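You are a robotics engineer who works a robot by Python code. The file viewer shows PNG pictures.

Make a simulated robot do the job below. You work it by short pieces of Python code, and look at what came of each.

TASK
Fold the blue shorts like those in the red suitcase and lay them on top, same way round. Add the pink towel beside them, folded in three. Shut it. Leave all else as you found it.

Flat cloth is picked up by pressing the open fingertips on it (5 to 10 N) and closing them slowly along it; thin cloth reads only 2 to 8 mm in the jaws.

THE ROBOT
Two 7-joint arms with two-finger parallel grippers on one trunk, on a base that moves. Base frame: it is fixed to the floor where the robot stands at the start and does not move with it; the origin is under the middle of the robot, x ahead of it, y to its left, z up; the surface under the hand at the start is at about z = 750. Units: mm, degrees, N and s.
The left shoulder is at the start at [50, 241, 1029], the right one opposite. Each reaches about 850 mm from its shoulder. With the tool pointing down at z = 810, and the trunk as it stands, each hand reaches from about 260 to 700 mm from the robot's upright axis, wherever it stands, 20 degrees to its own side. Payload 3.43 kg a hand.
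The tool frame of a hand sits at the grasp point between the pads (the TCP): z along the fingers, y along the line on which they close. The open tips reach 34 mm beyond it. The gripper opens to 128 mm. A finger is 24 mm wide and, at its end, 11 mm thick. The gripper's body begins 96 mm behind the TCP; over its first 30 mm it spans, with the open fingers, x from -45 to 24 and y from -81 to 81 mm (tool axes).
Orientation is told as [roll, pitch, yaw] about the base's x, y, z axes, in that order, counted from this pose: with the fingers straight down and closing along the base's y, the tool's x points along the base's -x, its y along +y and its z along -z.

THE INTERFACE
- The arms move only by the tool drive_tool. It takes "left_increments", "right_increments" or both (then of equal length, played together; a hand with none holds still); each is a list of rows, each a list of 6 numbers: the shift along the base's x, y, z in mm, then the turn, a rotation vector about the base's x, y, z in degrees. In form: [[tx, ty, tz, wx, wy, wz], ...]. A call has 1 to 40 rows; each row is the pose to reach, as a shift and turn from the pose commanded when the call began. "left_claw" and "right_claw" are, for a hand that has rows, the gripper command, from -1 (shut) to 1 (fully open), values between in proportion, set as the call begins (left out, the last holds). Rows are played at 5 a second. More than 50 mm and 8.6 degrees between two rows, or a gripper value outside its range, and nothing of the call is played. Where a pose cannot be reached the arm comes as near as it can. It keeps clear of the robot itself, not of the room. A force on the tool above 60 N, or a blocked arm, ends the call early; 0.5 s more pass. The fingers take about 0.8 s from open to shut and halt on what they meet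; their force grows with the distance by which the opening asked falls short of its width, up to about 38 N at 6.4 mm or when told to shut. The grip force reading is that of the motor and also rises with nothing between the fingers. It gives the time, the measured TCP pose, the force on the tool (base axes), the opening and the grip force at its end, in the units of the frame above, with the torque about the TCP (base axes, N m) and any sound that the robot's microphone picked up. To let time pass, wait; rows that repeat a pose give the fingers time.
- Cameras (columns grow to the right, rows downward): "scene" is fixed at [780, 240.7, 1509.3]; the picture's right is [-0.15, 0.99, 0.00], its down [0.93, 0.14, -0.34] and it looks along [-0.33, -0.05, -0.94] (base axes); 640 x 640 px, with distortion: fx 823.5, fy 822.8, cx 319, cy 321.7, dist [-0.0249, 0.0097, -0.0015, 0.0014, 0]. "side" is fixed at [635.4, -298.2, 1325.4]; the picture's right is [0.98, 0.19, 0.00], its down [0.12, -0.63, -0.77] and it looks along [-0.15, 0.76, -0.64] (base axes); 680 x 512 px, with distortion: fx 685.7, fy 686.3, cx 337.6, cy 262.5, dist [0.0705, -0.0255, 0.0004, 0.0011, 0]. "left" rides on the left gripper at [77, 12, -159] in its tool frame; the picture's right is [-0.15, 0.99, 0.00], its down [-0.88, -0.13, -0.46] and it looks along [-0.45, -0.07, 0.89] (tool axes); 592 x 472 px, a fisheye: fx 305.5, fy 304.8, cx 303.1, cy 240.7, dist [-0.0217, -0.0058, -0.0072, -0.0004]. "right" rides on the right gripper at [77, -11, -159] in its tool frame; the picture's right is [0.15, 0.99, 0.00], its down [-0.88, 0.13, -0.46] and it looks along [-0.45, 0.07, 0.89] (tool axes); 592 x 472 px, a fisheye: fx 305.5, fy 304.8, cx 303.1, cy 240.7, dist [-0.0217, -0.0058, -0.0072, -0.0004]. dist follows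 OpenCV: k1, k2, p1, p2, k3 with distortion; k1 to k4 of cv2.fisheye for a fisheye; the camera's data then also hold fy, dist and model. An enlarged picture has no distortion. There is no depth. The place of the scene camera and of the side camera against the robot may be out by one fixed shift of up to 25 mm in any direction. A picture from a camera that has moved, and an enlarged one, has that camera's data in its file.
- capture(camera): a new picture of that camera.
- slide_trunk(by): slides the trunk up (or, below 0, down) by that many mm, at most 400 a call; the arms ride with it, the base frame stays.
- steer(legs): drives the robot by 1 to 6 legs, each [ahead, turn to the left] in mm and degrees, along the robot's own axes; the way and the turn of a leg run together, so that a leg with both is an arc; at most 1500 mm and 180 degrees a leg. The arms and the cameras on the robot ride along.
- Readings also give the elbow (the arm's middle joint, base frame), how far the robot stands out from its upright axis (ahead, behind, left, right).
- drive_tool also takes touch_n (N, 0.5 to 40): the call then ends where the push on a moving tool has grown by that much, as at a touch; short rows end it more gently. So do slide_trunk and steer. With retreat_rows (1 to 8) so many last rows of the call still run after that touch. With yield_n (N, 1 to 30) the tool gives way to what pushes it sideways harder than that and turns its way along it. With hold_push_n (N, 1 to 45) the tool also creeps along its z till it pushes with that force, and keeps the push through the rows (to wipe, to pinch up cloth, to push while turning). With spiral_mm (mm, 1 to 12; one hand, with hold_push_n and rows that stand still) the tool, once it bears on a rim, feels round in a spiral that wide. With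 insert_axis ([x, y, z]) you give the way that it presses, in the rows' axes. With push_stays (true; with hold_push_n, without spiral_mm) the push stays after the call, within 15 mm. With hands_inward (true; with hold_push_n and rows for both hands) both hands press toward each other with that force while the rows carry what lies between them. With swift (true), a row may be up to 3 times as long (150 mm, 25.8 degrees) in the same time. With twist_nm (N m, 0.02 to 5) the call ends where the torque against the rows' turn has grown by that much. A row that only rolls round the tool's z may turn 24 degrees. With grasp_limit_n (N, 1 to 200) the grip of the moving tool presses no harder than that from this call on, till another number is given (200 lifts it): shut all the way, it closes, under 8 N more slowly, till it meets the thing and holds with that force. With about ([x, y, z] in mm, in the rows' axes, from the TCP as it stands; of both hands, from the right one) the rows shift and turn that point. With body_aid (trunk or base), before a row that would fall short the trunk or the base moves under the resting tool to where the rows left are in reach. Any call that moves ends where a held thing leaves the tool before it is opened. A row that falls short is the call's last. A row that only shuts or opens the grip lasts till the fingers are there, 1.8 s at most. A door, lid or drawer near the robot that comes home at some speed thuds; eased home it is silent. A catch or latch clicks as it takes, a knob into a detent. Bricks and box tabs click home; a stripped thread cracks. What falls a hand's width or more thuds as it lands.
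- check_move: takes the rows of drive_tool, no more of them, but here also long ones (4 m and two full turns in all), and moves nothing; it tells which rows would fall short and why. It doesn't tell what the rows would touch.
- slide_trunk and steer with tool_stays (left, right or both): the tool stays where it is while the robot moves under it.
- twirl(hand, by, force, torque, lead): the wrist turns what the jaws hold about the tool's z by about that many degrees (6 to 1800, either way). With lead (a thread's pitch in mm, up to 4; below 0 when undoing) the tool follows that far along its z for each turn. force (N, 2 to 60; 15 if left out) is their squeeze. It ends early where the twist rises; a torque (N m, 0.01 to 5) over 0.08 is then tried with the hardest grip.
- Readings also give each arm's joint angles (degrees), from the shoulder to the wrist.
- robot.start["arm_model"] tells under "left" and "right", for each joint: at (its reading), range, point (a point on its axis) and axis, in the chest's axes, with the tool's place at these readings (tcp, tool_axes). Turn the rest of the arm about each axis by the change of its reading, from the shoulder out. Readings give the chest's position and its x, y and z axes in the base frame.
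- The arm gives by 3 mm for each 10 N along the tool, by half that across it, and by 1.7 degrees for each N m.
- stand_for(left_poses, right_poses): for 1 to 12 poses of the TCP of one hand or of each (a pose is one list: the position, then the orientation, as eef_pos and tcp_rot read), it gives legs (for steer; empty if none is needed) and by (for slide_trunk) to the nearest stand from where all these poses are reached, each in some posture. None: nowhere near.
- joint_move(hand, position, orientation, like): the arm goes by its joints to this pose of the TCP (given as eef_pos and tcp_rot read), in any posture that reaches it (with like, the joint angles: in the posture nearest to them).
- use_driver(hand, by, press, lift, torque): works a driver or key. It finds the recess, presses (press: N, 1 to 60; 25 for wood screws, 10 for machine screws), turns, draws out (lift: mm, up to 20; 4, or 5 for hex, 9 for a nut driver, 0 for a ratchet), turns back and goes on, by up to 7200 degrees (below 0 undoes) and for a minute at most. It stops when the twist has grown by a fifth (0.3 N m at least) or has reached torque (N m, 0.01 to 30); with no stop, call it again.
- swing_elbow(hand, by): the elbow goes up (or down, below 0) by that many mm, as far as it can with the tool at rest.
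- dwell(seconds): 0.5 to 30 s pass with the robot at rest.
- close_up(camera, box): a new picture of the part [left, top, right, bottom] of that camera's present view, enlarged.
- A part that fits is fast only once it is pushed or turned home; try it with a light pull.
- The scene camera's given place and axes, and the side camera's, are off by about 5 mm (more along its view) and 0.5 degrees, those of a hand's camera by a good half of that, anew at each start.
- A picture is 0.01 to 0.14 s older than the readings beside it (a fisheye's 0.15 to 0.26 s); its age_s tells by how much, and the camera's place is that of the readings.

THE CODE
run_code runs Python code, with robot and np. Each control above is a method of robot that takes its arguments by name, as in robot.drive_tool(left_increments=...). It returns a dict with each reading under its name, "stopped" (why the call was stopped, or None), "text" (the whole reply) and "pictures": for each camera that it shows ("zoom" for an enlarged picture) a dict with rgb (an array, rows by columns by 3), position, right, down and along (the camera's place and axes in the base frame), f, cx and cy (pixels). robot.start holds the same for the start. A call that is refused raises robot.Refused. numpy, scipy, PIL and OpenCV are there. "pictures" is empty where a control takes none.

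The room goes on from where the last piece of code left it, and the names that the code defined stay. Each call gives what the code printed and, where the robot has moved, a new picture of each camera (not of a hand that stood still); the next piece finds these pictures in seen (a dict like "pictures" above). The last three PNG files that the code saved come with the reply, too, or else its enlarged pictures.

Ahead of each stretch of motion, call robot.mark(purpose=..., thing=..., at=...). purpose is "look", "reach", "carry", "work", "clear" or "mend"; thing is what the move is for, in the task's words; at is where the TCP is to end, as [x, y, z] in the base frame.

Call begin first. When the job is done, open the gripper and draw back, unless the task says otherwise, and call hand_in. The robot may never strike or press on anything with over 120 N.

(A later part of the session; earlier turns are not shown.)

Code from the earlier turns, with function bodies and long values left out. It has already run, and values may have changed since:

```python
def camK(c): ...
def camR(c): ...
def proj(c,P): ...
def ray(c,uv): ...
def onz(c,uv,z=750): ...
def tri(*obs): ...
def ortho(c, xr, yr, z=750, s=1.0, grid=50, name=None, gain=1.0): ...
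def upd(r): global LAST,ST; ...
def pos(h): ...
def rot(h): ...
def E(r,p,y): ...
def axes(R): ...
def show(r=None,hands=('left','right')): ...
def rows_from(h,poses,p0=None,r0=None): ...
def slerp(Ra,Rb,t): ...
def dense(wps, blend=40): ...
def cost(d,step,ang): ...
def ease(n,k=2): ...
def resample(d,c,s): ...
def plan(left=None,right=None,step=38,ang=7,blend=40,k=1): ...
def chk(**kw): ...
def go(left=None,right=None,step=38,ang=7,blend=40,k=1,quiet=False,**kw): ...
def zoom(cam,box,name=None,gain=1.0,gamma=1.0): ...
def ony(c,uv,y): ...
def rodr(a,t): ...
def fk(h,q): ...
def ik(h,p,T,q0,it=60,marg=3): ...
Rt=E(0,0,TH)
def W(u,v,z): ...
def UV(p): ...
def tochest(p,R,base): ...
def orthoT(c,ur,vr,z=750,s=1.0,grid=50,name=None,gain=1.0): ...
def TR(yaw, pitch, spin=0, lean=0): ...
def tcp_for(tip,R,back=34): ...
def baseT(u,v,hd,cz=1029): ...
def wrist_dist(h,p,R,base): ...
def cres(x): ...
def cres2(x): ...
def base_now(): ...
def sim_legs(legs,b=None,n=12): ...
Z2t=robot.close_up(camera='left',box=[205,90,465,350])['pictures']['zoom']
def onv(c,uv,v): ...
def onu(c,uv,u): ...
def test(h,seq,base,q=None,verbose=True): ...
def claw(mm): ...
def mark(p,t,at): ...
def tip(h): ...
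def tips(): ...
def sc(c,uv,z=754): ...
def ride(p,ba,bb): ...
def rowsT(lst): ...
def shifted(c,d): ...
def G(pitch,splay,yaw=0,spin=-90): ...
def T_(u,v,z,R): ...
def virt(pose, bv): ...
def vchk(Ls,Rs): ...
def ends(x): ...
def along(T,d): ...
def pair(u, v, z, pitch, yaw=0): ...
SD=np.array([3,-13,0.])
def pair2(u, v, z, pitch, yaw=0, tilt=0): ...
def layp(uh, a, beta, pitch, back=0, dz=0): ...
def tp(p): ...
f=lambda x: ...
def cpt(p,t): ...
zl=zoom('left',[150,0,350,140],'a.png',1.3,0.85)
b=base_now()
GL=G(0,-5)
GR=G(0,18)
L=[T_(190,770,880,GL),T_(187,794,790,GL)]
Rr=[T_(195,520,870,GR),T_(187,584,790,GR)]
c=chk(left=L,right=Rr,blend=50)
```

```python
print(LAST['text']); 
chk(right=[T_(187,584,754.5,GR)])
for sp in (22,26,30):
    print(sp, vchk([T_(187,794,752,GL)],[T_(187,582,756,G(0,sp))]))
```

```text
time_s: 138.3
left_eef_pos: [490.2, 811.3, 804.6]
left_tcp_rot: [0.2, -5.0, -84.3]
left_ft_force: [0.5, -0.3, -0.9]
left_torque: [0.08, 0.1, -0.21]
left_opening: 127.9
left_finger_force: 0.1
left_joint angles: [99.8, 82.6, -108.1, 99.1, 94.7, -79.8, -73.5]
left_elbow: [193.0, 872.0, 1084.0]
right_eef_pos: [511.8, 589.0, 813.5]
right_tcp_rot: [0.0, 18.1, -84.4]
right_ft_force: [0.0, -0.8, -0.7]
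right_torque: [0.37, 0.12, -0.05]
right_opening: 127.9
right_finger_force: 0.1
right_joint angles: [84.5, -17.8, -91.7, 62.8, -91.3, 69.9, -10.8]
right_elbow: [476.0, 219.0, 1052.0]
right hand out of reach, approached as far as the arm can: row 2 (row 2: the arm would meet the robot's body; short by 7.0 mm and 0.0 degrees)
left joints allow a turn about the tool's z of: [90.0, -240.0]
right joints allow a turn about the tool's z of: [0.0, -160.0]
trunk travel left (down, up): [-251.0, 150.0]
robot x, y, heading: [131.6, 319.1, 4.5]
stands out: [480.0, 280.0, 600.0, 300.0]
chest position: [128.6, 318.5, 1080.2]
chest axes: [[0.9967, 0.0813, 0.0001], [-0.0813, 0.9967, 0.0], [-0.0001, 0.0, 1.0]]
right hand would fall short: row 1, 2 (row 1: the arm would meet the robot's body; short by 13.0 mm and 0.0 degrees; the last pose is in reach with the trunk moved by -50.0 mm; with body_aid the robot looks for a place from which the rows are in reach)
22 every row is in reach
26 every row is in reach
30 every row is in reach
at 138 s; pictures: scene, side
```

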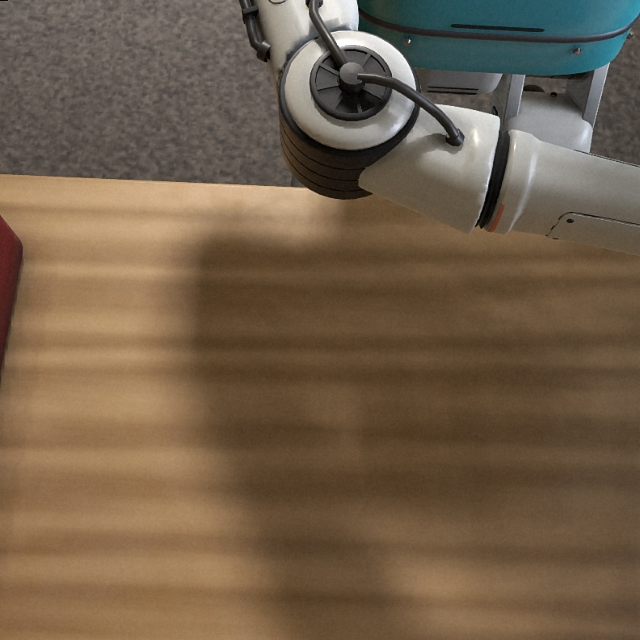

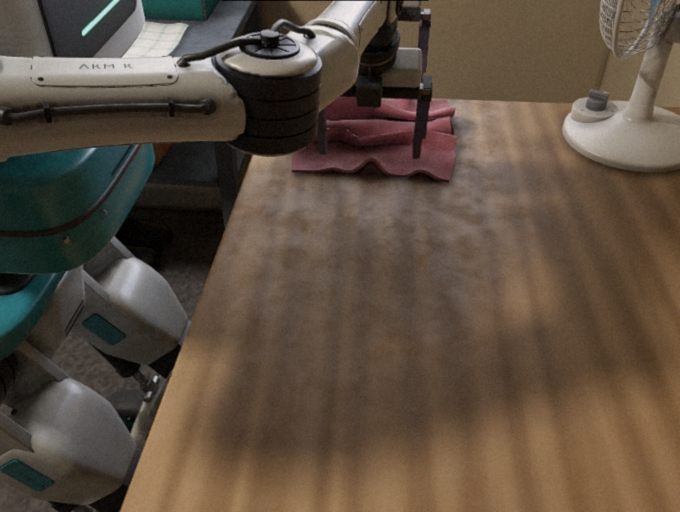

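```python
GR=G(0,25)
go(left=[T_(187,794,752,GL)],right=[T_(187,581,756,GR)],step=5,ang=1.6,touch_n=6); tips(); print([k for k in LAST if k not in robot.start])
```

```text
t 140.5 stopped: stopped in row 7 (left hand): the force on the tool changed by as much as was asked; the commanded pose now lies on the row's line, as far along as the tool got
left p [490.5, 811.6, 788.9] r [-0.2, -5.0, -84.3] F [-2.1, -2.9, 3.4] open 127.9 g 0.1 elb [197.0, 871.0, 1082.0]
right p [512.8, 582.5, 789.9] r [0.0, 24.5, -84.4] F [0.5, 0.5, 2.7] open 127.9 g 0.1 elb [486.0, 188.0, 1028.0]
left tipUV [187.1 794.2 755. ]
right tipUV [187.  581.1 759. ]
["left joints allow a turn about the tool's z of", "right joints allow a turn about the tool's z of", 'stopped in row 7 (left hand)']
at 141 s; pictures: scene, right, left, side
```

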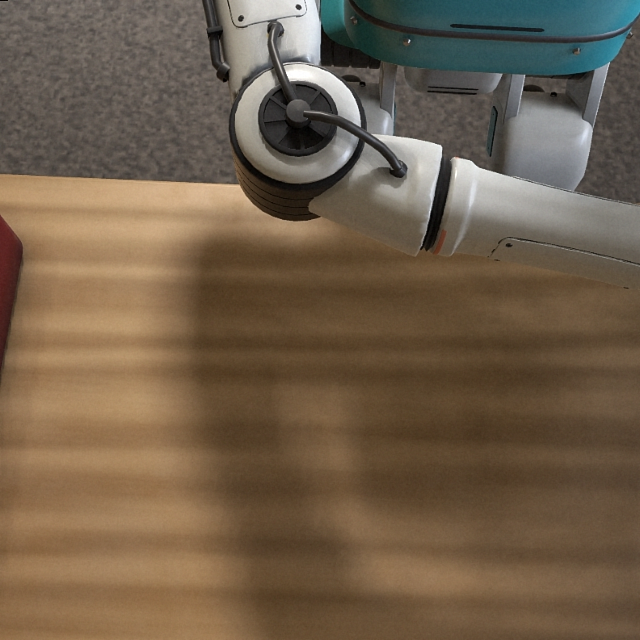

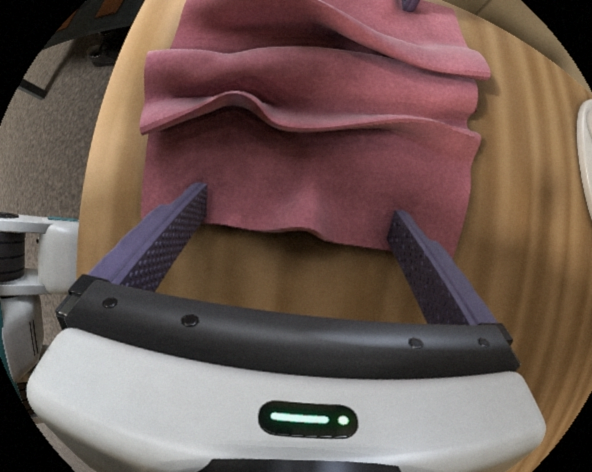

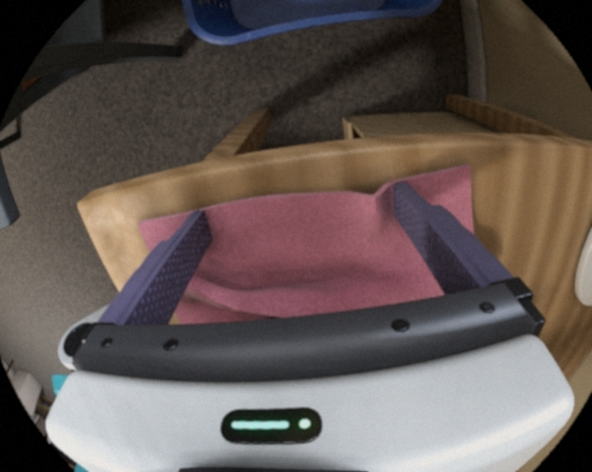

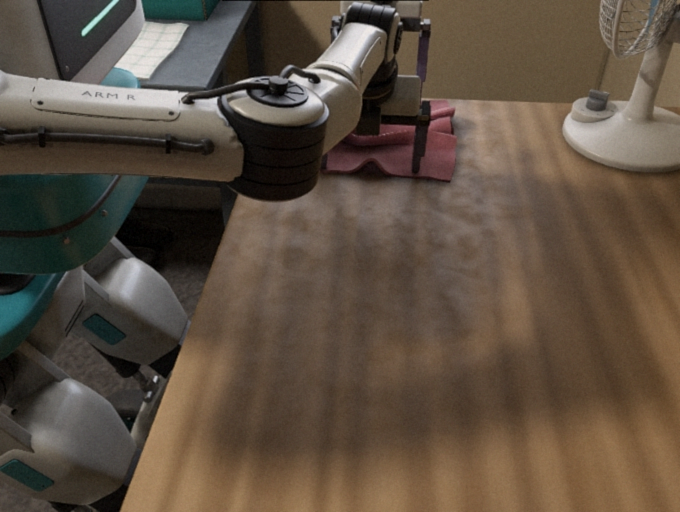

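```python
mark('work','pull the pink towel flat',W(187,400,790))
n=12; s_=ease(n,2)[0]
r=upd(robot.drive_tool(left_increments=rowsT([[0,0,-0.8]]*n),right_increments=rowsT([[0,-185*x,-1.0] for x in s_]))); show(); tips()
```

```text
t 143.3 stopped: None
left p [490.5, 811.6, 788.6] r [-0.2, -5.0, -84.3] F [-1.3, -1.8, 5.0] open 127.9 g 0.2 elb [197.0, 871.0, 1082.0]
right p [530.7, 399.4, 789.4] r [0.0, 24.7, -84.4] F [1.1, 2.0, 2.8] open 127.9 g 0.0 elb [495.0, 5.0, 1031.0]
left tipUV [187.1 794.2 754.7]
right tipUV [187.  397.2 758.5]
at 143 s; pictures: scene, right, side
```

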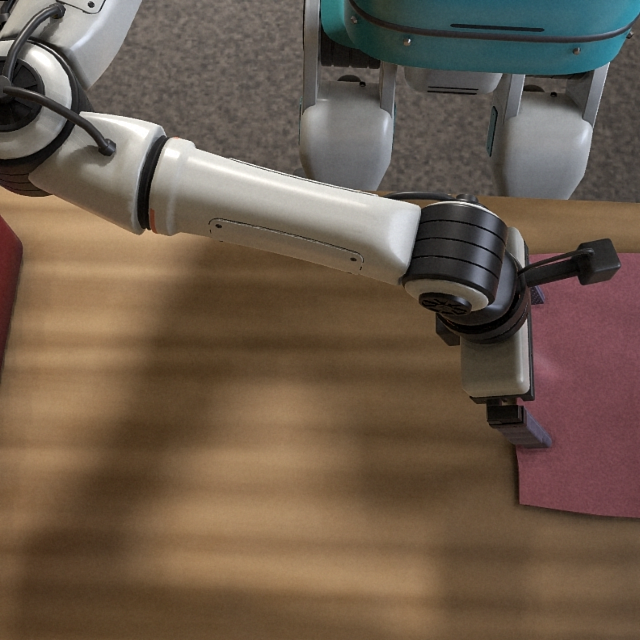

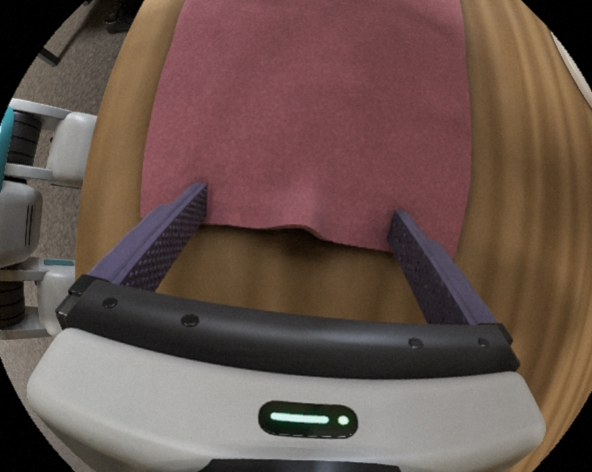

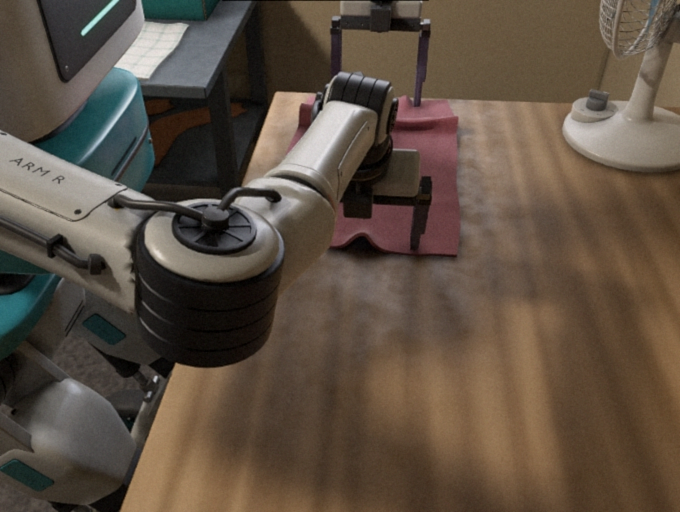

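```python
zl=zoom('left',[130,130,480,330],'a.png',1.2,0.9)
n=6; s_=ease(n,1)[0]
r=upd(robot.drive_tool(right_increments=rowsT([[0,-50*x,0] for x in s_]))); show(); tips()
zl2=zoom('left',[130,130,480,330],'b.png',1.2,0.9)
zs=zoom('side',[270,70,490,300],'c.png',1.4,0.85)
```

```text
t 145.2 stopped: None
left p [490.5, 811.6, 788.7] r [-0.2, -5.0, -84.3] F [-1.2, -1.2, 4.6] open 127.9 g 0.0 elb [197.0, 871.0, 1082.0]
right p [535.2, 349.7, 789.4] r [0.1, 24.7, -84.3] F [0.7, 2.2, 2.8] open 127.9 g 0.0 elb [480.0, -40.0, 1033.0]
left tipUV [187.1 794.2 754.8]
right tipUV [186.6 347.3 758.5]
at 145 s; pictures: scene, right, side, a.png, b.png, c.png
```

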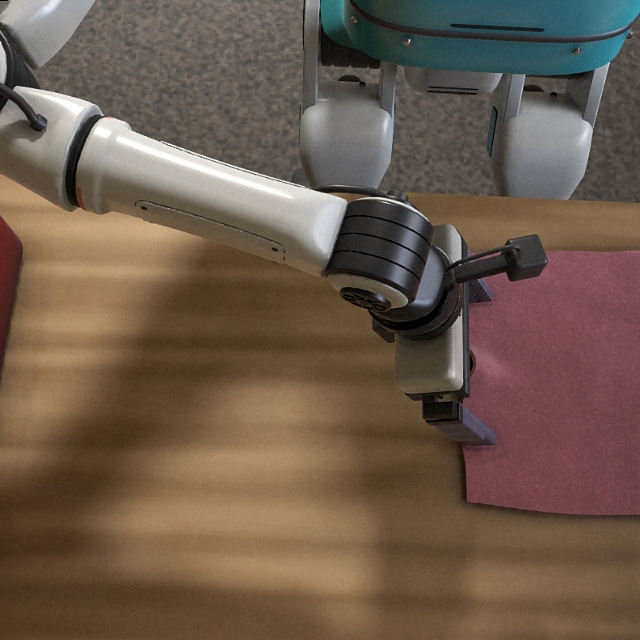

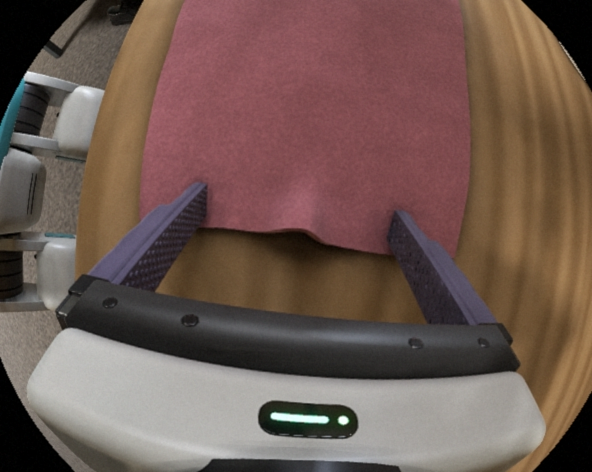

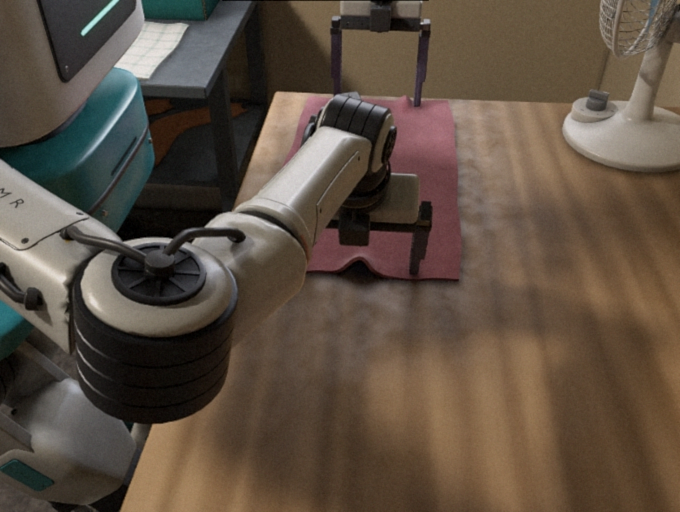

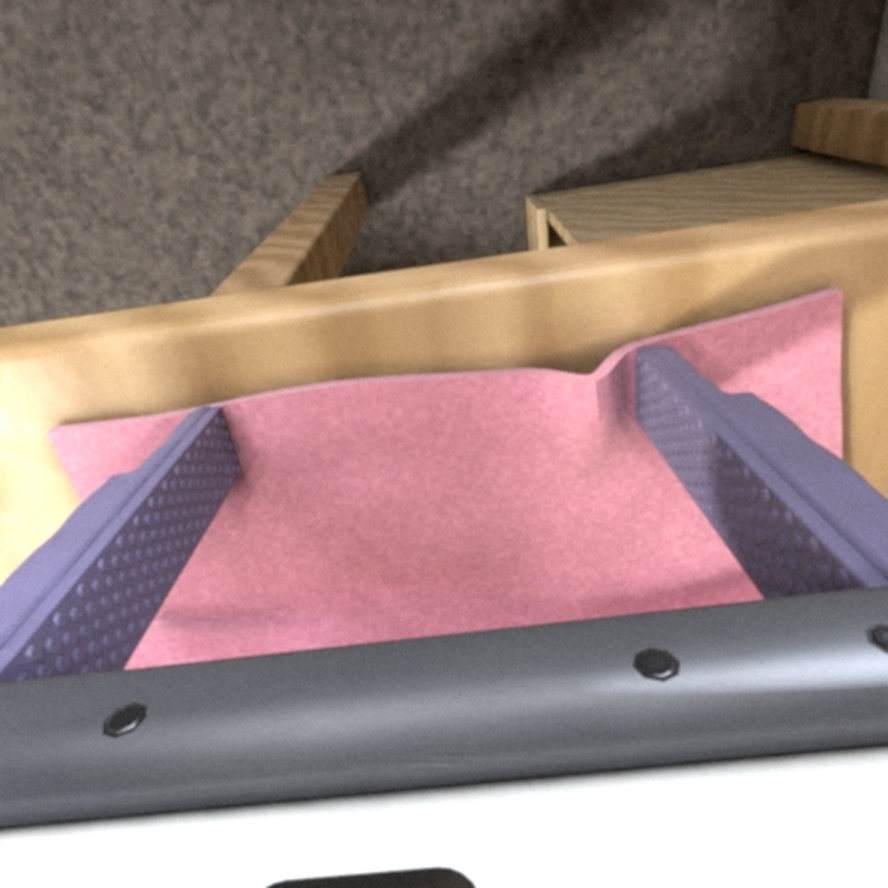

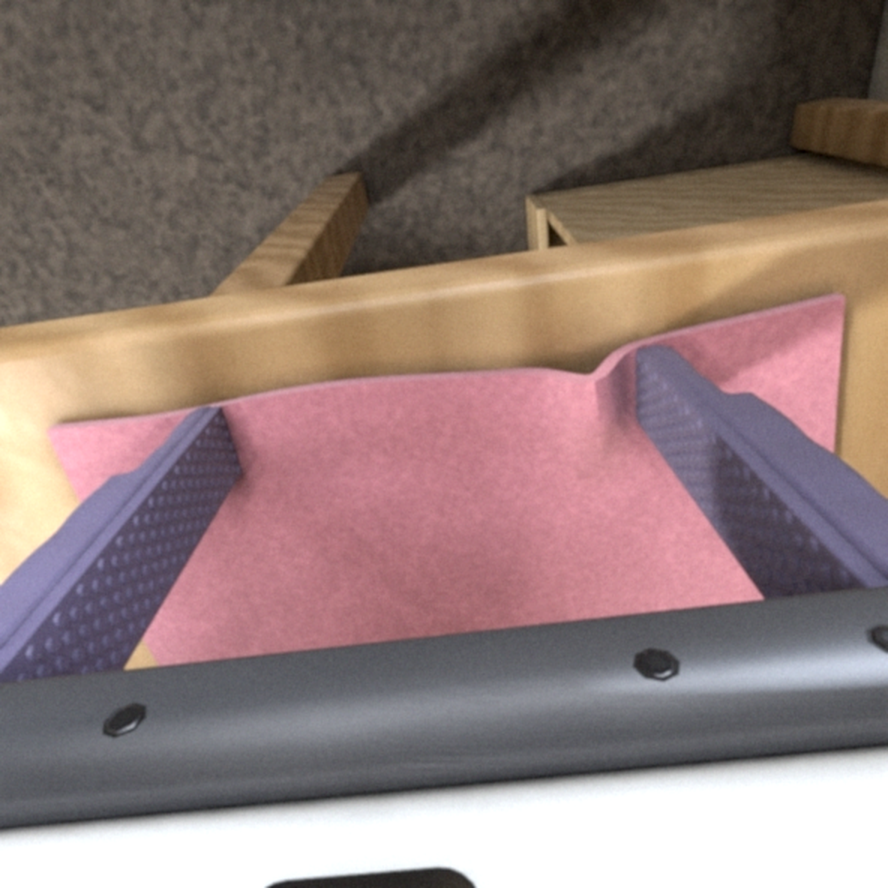

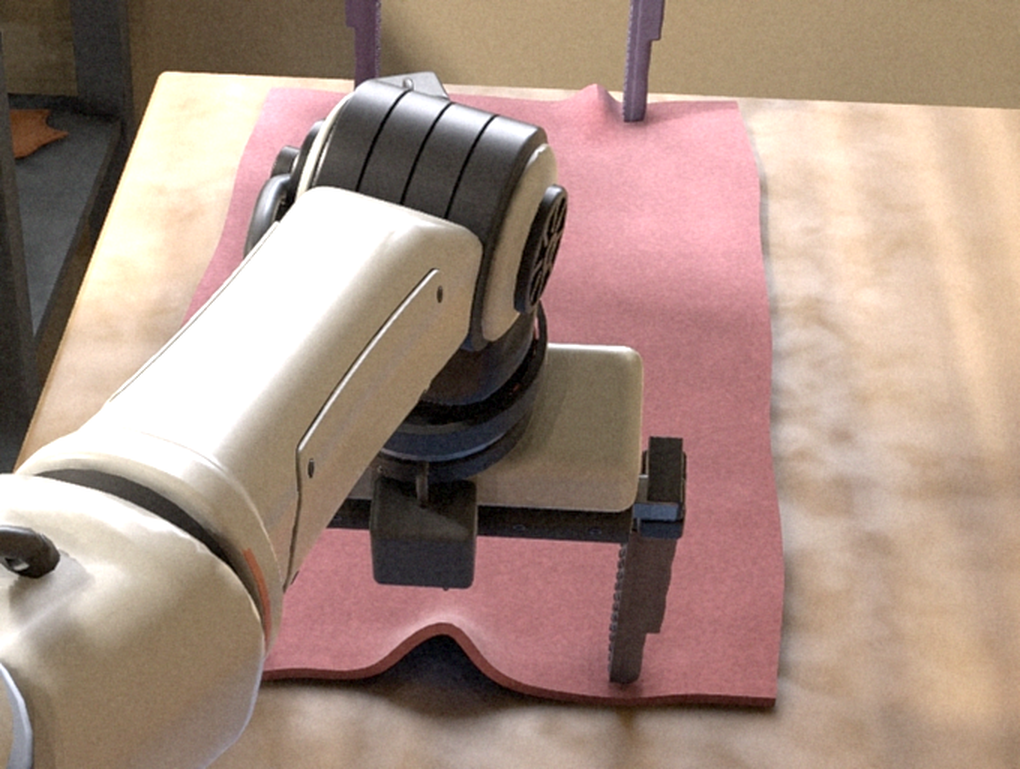

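```python
RF=TR(0,4); RN=TR(0,6)
go(left=[(pos('left')+[0,0,22],None)],step=12,quiet=True)
L=[T_(240,690,850,G(0,-5,0,-55)),T_(292,500,815,RF)]
Rr=[(pos('right')+Rt.apply([0,-285,-0.9]),None)]
test('left',L,b); test('right',Rr,b)
c=chk(left=L,right=Rr,blend=60)
if 'every row' in c['text']:
    mark('carry','slide the pink towel in front of me',Rr[0][0])
    go(left=L,right=Rr,step=26,blend=60,k=2,left_claw=claw(52)); tips()
```

```text
left [240. 693. 884.] err 0.0 [ 105.   66. -102.   98.  100.  -88.  -23.] elbow [ -25.  856. 1112.] wristC [455. 379.  40.]
left [290. 500. 849.] err 0.0 [ 102.   35. -105.   93.   96.  -79.   58.] elbow [  96.  739. 1127.] wristC [492. 166.   5.]
Traceback (most recent call last):
  File "code72", line 6, in <module>
    test('left',L,b); test('right',Rr,b)
                      ~~~~^^^^^^^^^^^^^^
  File "code17", line 13, in test
    pc,T=tochest(p,R,base); q,e,P=ik(h,pc,T,q); out.append((q,e,P))
         ~~~~~~~^^^^^^^^^^
  File "code11", line 36, in tochest
    return B.inv().apply(np.asarray(p)-[bx,by,cz]), B.inv().as_matrix()@axes(R)
                                                                        ~~~~^^^
  File "code4", line 13, in axes
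    def axes(R): return R.as_matrix()@R0   # columns: tool x,y,z in base
                        ^^^^^^^^^^^
AttributeError: 'NoneType' object has no attribute 'as_matrix'
at 146 s; pictures: scene, left, side
```

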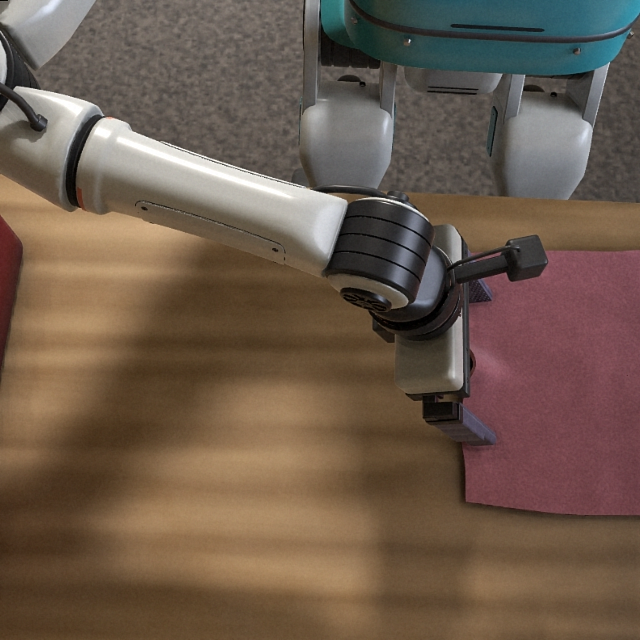

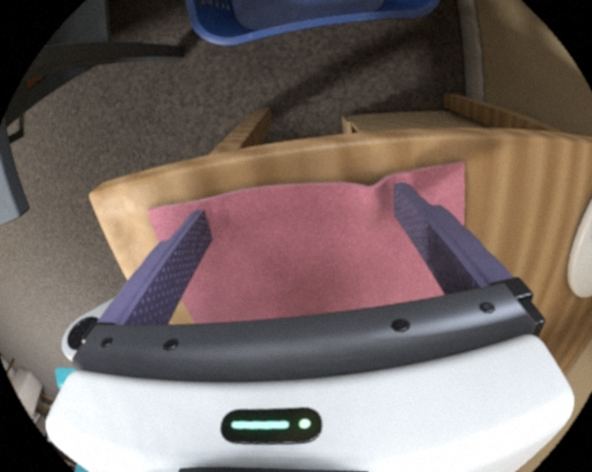

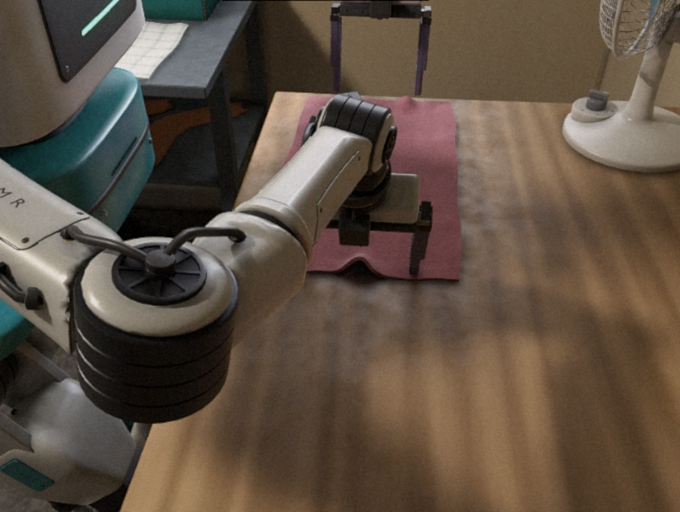

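```python
Rr=[(pos('right')+Rt.apply([0,-285,0]),rot('right'))]
test('right',Rr,b)
c=chk(left=L,right=Rr,blend=60)
if 'every row' in c['text']:
    mark('carry','slide the pink towel in front of me',Rr[0][0])
    go(left=L,right=Rr,step=26,blend=60,k=2,left_claw=claw(52)); tips()
```

```text
right [187.  48. 789.] err 0.1 [ 79.  73. -90. 106. -74.  68. -64.] elbow [ -72. -193. 1057.] wristC [ 414. -385.  -75.]
every row is in reach
t 149.7 stopped: None
left p [622.1, 526.0, 848.3] r [0.2, -3.7, 5.7] F [-3.1, 1.0, -1.0] open 51.9 g 0.0 elb [407.0, 744.0, 1125.0]
right p [563.5, 66.0, 789.5] r [0.0, 24.6, -84.3] F [0.6, 2.1, 2.9] open 127.9 g 0.1 elb [329.0, -199.0, 1056.0]
left tipUV [292.5 500.2 814.4]
right tipUV [187.   62.1 758.6]
at 150 s; pictures: scene, right, left, side
```

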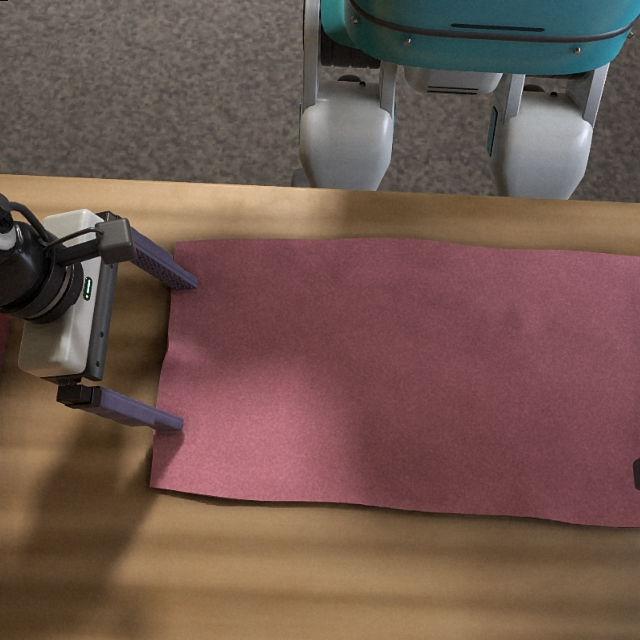

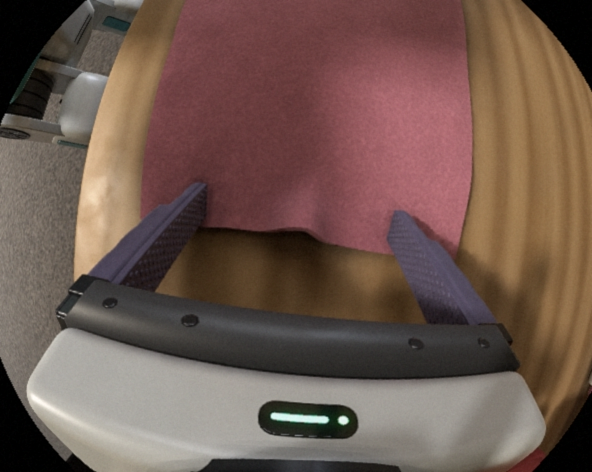

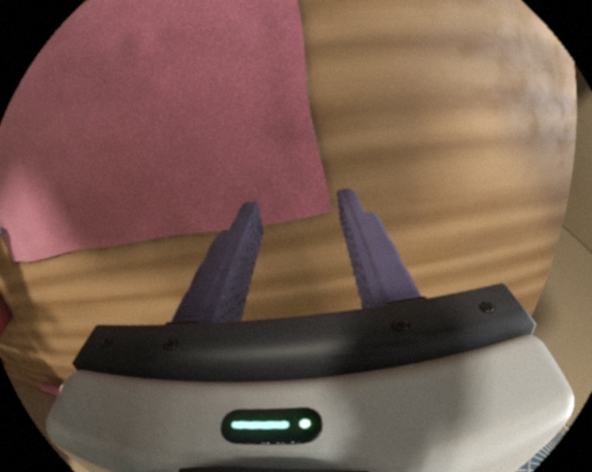

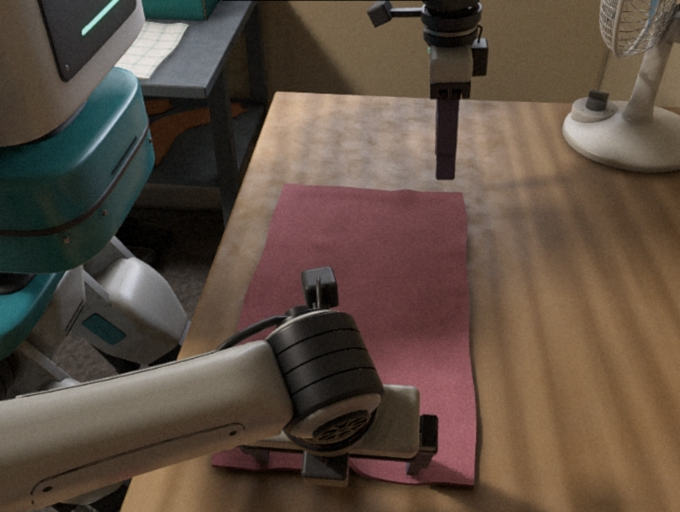

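```python
P21=dict(seen)
print('scene',sc(P21['scene'],[[175,242],[150,487],[400,238],[400,508],[636,255],[636,527]],755).round().tolist())
print('left',UV(onz(P21['left'],[[331,211],[299,2],[16,261]],755)).round().tolist())
print('side',(UV(onz(P21['side'],[[284,184],[462,193],[475,485],[212,463]],755))+SD).round().tolist())
RF=TR(0,2); RN=TR(0,3)
RF2=TR(-8,14); RN2=TR(0,3,0,10)
Ls=[T_(296,490,757,RF),T_(296,370,880,TR(-4,8)),T_(296,262,768,RF2)]
Rs=[T_(84,488,757,RN),T_(84,370,880,RN),T_(84,262,768,RN2)]
test('left',Ls,b); test('right',[T_(120,300,850,G(0,10,0,-40))]+Rs,b)
print(vchk([Ls[0]]+Ls,[T_(120,300,850,G(0,10,0,-40))]+Rs))
```

```text
scene [[71.0, 41.0, 755.0], [317.0, 46.0, 755.0], [54.0, 267.0, 755.0], [323.0, 273.0, 755.0], [60.0, 504.0, 755.0], [328.0, 485.0, 755.0]]
left [[323.0, 522.0, 755.0], [139.0, 520.0, 755.0], [319.0, 55.0, 755.0]]
side [[62.0, 526.0, 755.0], [328.0, 527.0, 755.0], [318.0, 40.0, 755.0], [69.0, 39.0, 755.0]]
left [295. 490. 791.] err 0.1 [  95.   31. -106.   88.   93.  -75.   57.] elbow [ 109.  723. 1096.] wristC [505. 157. -52.]
left [291. 370. 914.] err 0.1 [105.  16. -99.  84.  98. -84.  64.] elbow [ 127.  643. 1156.] wristC [479.  39.  68.]
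left [288. 263. 801.] err 0.1 [  95.   -2. -106.   75.   85.  -71.   72.] elbow [ 141.  549. 1100.] wristC [453. -63. -49.]
right [120. 294. 883.] err 0.0 [ 92.  31. -85. 121. -85.  84. -50.] elbow [  99.  -46. 1092.] wristC [343. -83.  37.]
right [ 82. 488. 791.] err 0.0 [ 87. -15. -97.  89. -95.  84. -76.] elbow [ 121.  194. 1063.] wristC [289. 151. -52.]
right [ 82. 370. 914.] err 0.2 [ 99.   7. -84. 113. -82.  94. -75.] elbow [ 131.   76. 1128.] wristC [290.  33.  71.]
right [ 82. 256. 801.] err 0.0 [  83.   39.  -94.  134. -103.   78.  -85.] elbow [  73.  -85. 1049.] wristC [ 293. -122.  -45.]
every row is in reach
at 150 s; pictures: scene, side
```

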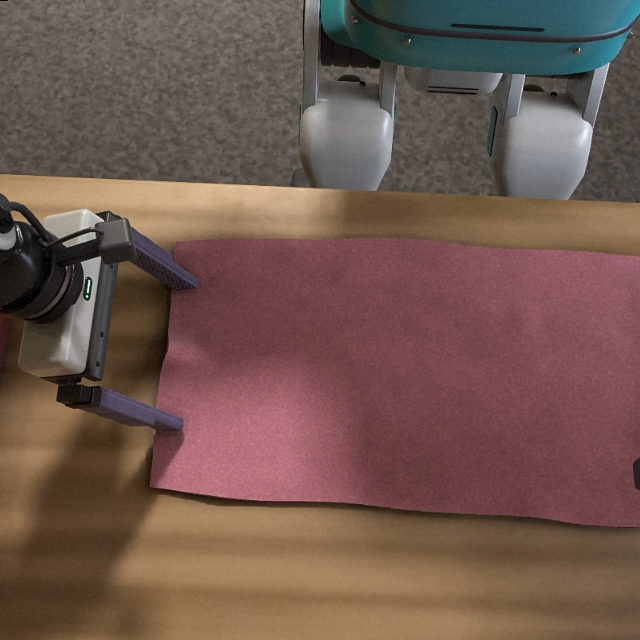

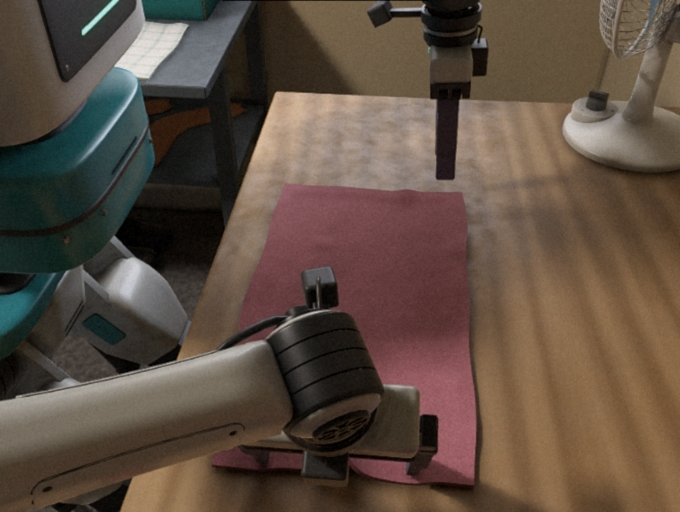

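```python
mark('reach','left corners of the pink towel',W(84,491,790))
go(right=[(pos('right')+[0,0,24],None)],step=14,quiet=True)
L=[T_(302,491,780,RF)]; Rr=[T_(125,290,840,G(0,10,0,-40)),T_(84,470,805,RN),T_(84,491,780,RN)]
c=chk(left=L,right=Rr,blend=50)
if 'every row' in c['text']:
    go(left=L,right=Rr,blend=50,right_claw=claw(52))
    P22=dict(seen)
    go(left=[T_(302,491,751,RF)],right=[T_(84,491,751,RN)],step=5,touch_n=6); tips(); print([k for k in LAST if k not in robot.start])
```

```text
every row is in reach
t 154.4 stopped: None
left p [633.3, 518.1, 814.0] r [0.1, -2.1, 5.5] F [-4.0, 2.2, 0.5] open 51.9 g 0.1 elb [420.0, 729.0, 1108.0]
right p [415.6, 497.1, 813.5] r [-0.2, -3.0, 5.6] F [1.0, 2.3, -5.3] open 51.9 g 0.1 elb [482.0, 209.0, 1084.0]
t 156.6 stopped: stopped in row 7 (left hand): the force on the tool changed by as much as was asked; the commanded pose now lies on the row's line, as far along as the tool got
left p [633.5, 516.9, 788.9] r [0.1, -2.2, 5.5] F [-1.3, -0.8, 1.5] open 51.9 g 0.1 elb [423.0, 727.0, 1095.0]
right p [416.8, 497.0, 788.5] r [-0.1, -3.1, 5.6] F [0.9, -0.4, 2.4] open 51.9 g 0.1 elb [481.0, 210.0, 1071.0]
left tipUV [302.  489.9 754.9]
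right tipUV [ 85.  491.2 754.5]
["left joints allow a turn about the tool's z of", "right joints allow a turn about the tool's z of", 'stopped in row 7 (left hand)']
at 157 s; pictures: scene, right, left, side
```

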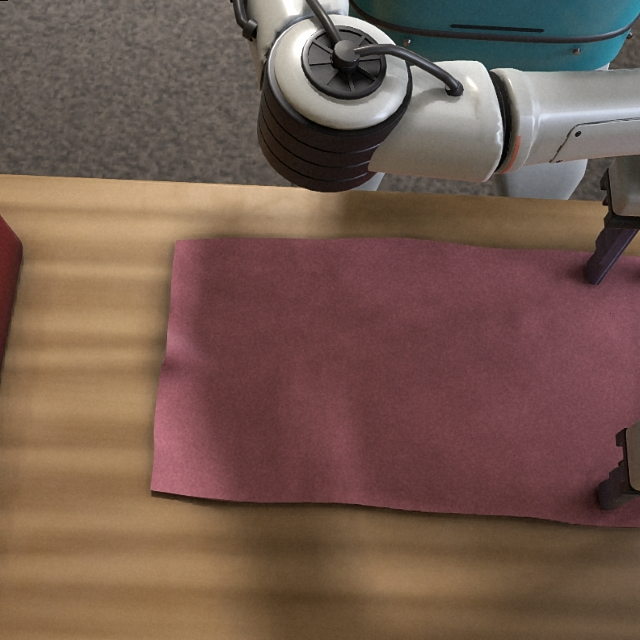

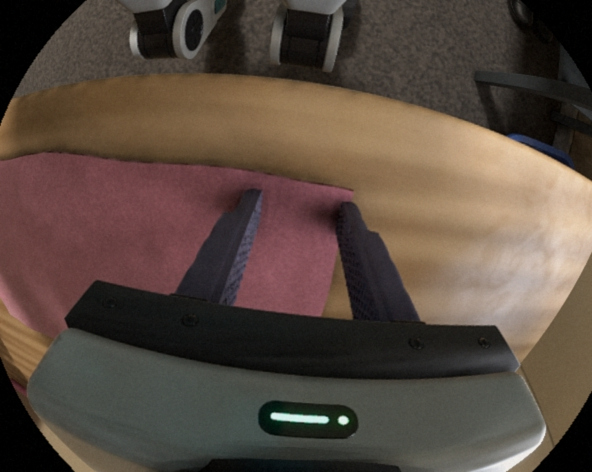

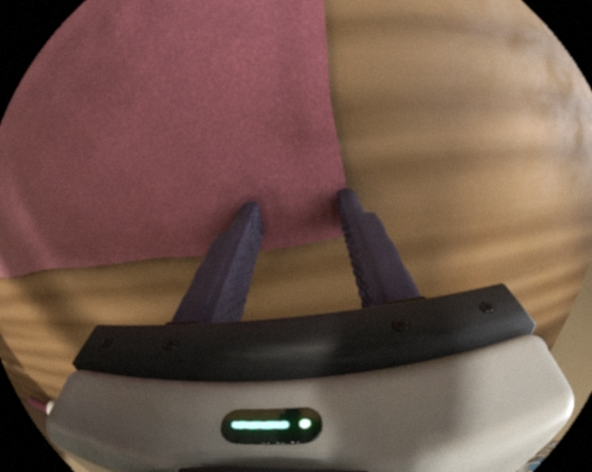

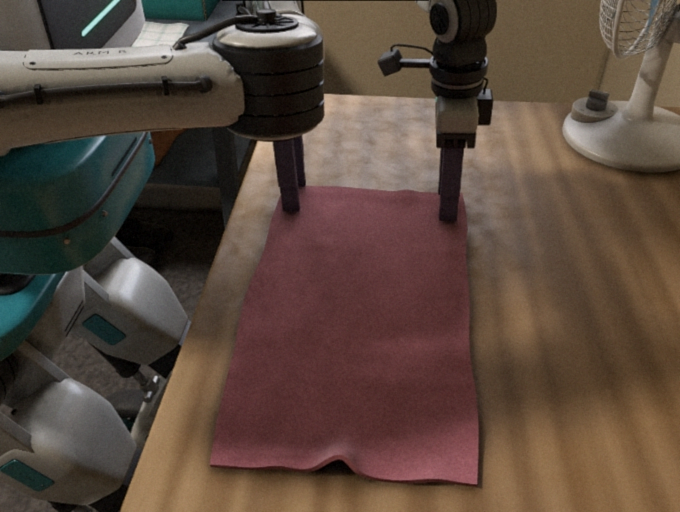

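```python
rows=[[0,0,-0.8,0,0,0]]*7
r=upd(robot.drive_tool(left_increments=rows,right_increments=rows,left_claw=-1,right_claw=-1,hold_push_n=6,grasp_limit_n=14)); show(); tips()
zl=zoom('left',[240,150,360,270],'a.png',1.3,0.85)
zr=zoom('right',[240,150,360,270],'b.png',1.5,0.8)
```

```text
t 161.9 stopped: None
left p [633.8, 517.6, 788.0] r [-0.3, -2.3, 5.6] F [-0.2, -0.5, 6.0] open 5.2 g 15.7 elb [422.0, 728.0, 1093.0]
right p [416.3, 496.2, 788.1] r [-0.1, -3.0, 5.6] F [0.9, 0.1, 6.2] open 5.2 g 15.3 elb [482.0, 209.0, 1071.0]
left tipUV [302.5 490.4 754. ]
right tipUV [ 84.3 490.4 754.1]
at 162 s; pictures: scene, right, left, side, a.png, b.png
```

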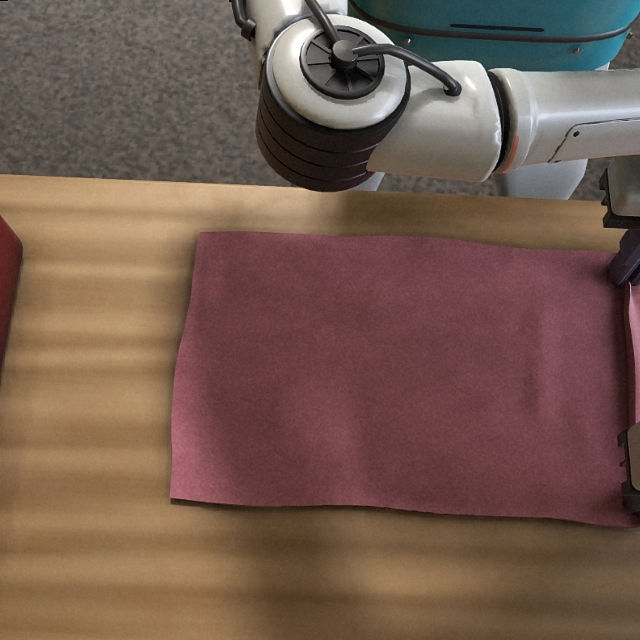

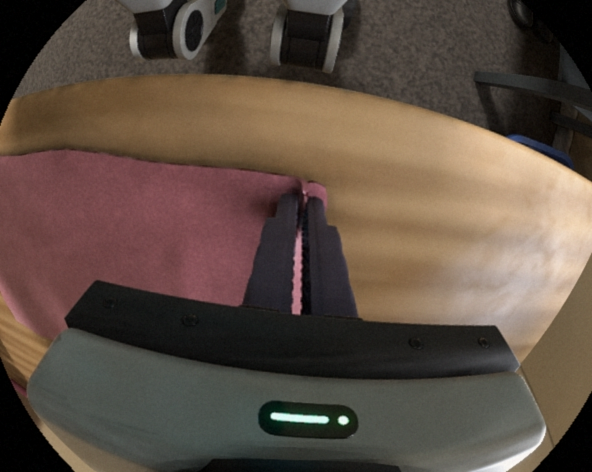

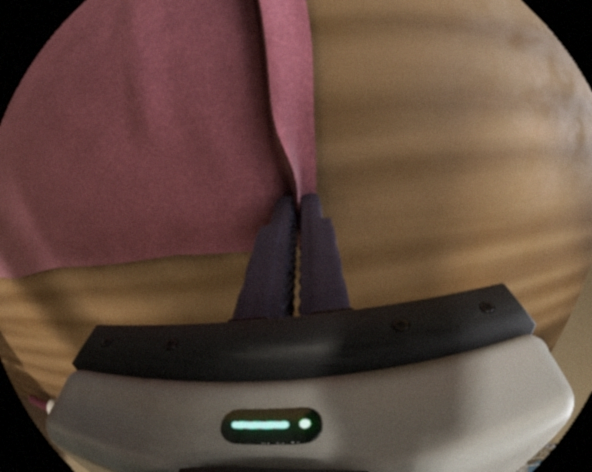

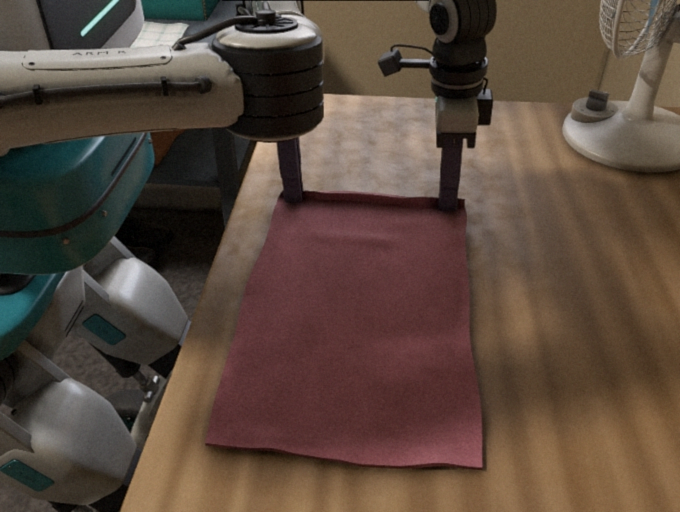

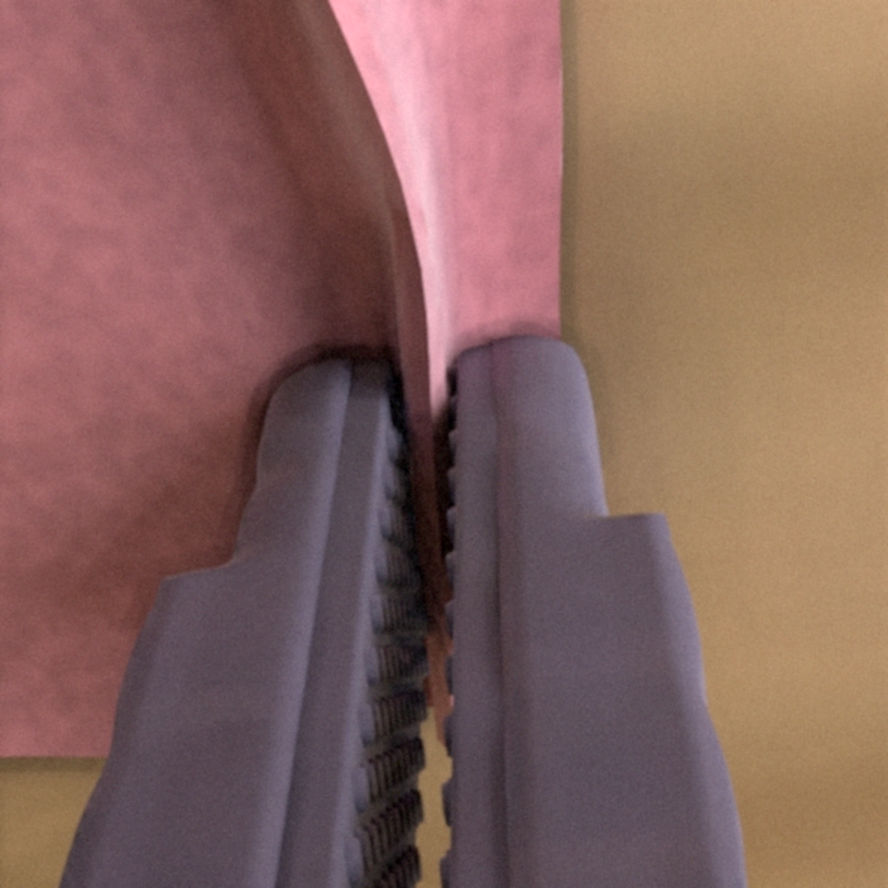

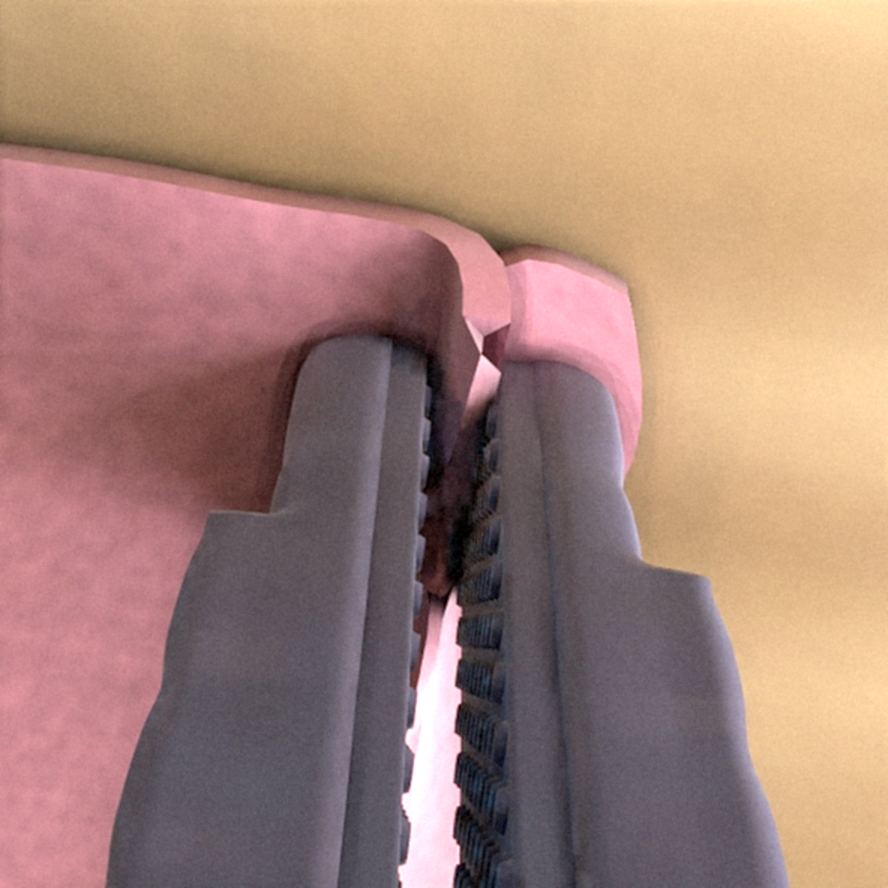

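```python
print(sc(seen['scene'],[[199,233],[171,498]],755).round())
RF1=TR(-3,7); RF2=TR(-5,10)
prof=[(462,792),(398,850),(342,812),(296,770)]
L=[T_(302,v,z,R) for (v,z),R in zip(prof,(RF,RF1,RF2,RF2))]; Rr=[T_(84,v,z,RN) for v,z in prof]
c=chk(left=L+[T_(302,205,762,RF2)],right=Rr+[T_(84,205,760,RN)],blend=20)
if 'every row' in c['text']:
    mark('work','fold the left third of the pink towel over the middle',L[-1][0])
    go(left=L,right=Rr,step=18,blend=20,k=2); tips()
    zl=zoom('left',[200,20,480,280],'a.png',1.3,0.85)
    zr=zoom('right',[220,110,480,300],'b.png',1.5,0.8)
```

```text
[[ 60.  64. 755.]
 [326.  66. 755.]]
every row is in reach
t 165.8 stopped: None
left p [647.5, 324.1, 800.8] r [0.4, -9.6, 0.7] F [1.1, 0.2, -0.5] open 5.2 g 16.0 elb [469.0, 581.0, 1095.0]
right p [435.1, 303.0, 801.3] r [0.4, -3.0, 5.6] F [0.0, 1.4, 1.0] open 5.2 g 15.4 elb [501.0, 13.0, 1081.0]
left tipUV [301.5 296.4 767.3]
right tipUV [ 84.2 296.6 767.3]
at 166 s; pictures: scene, right, left, side, a.png, b.png
```

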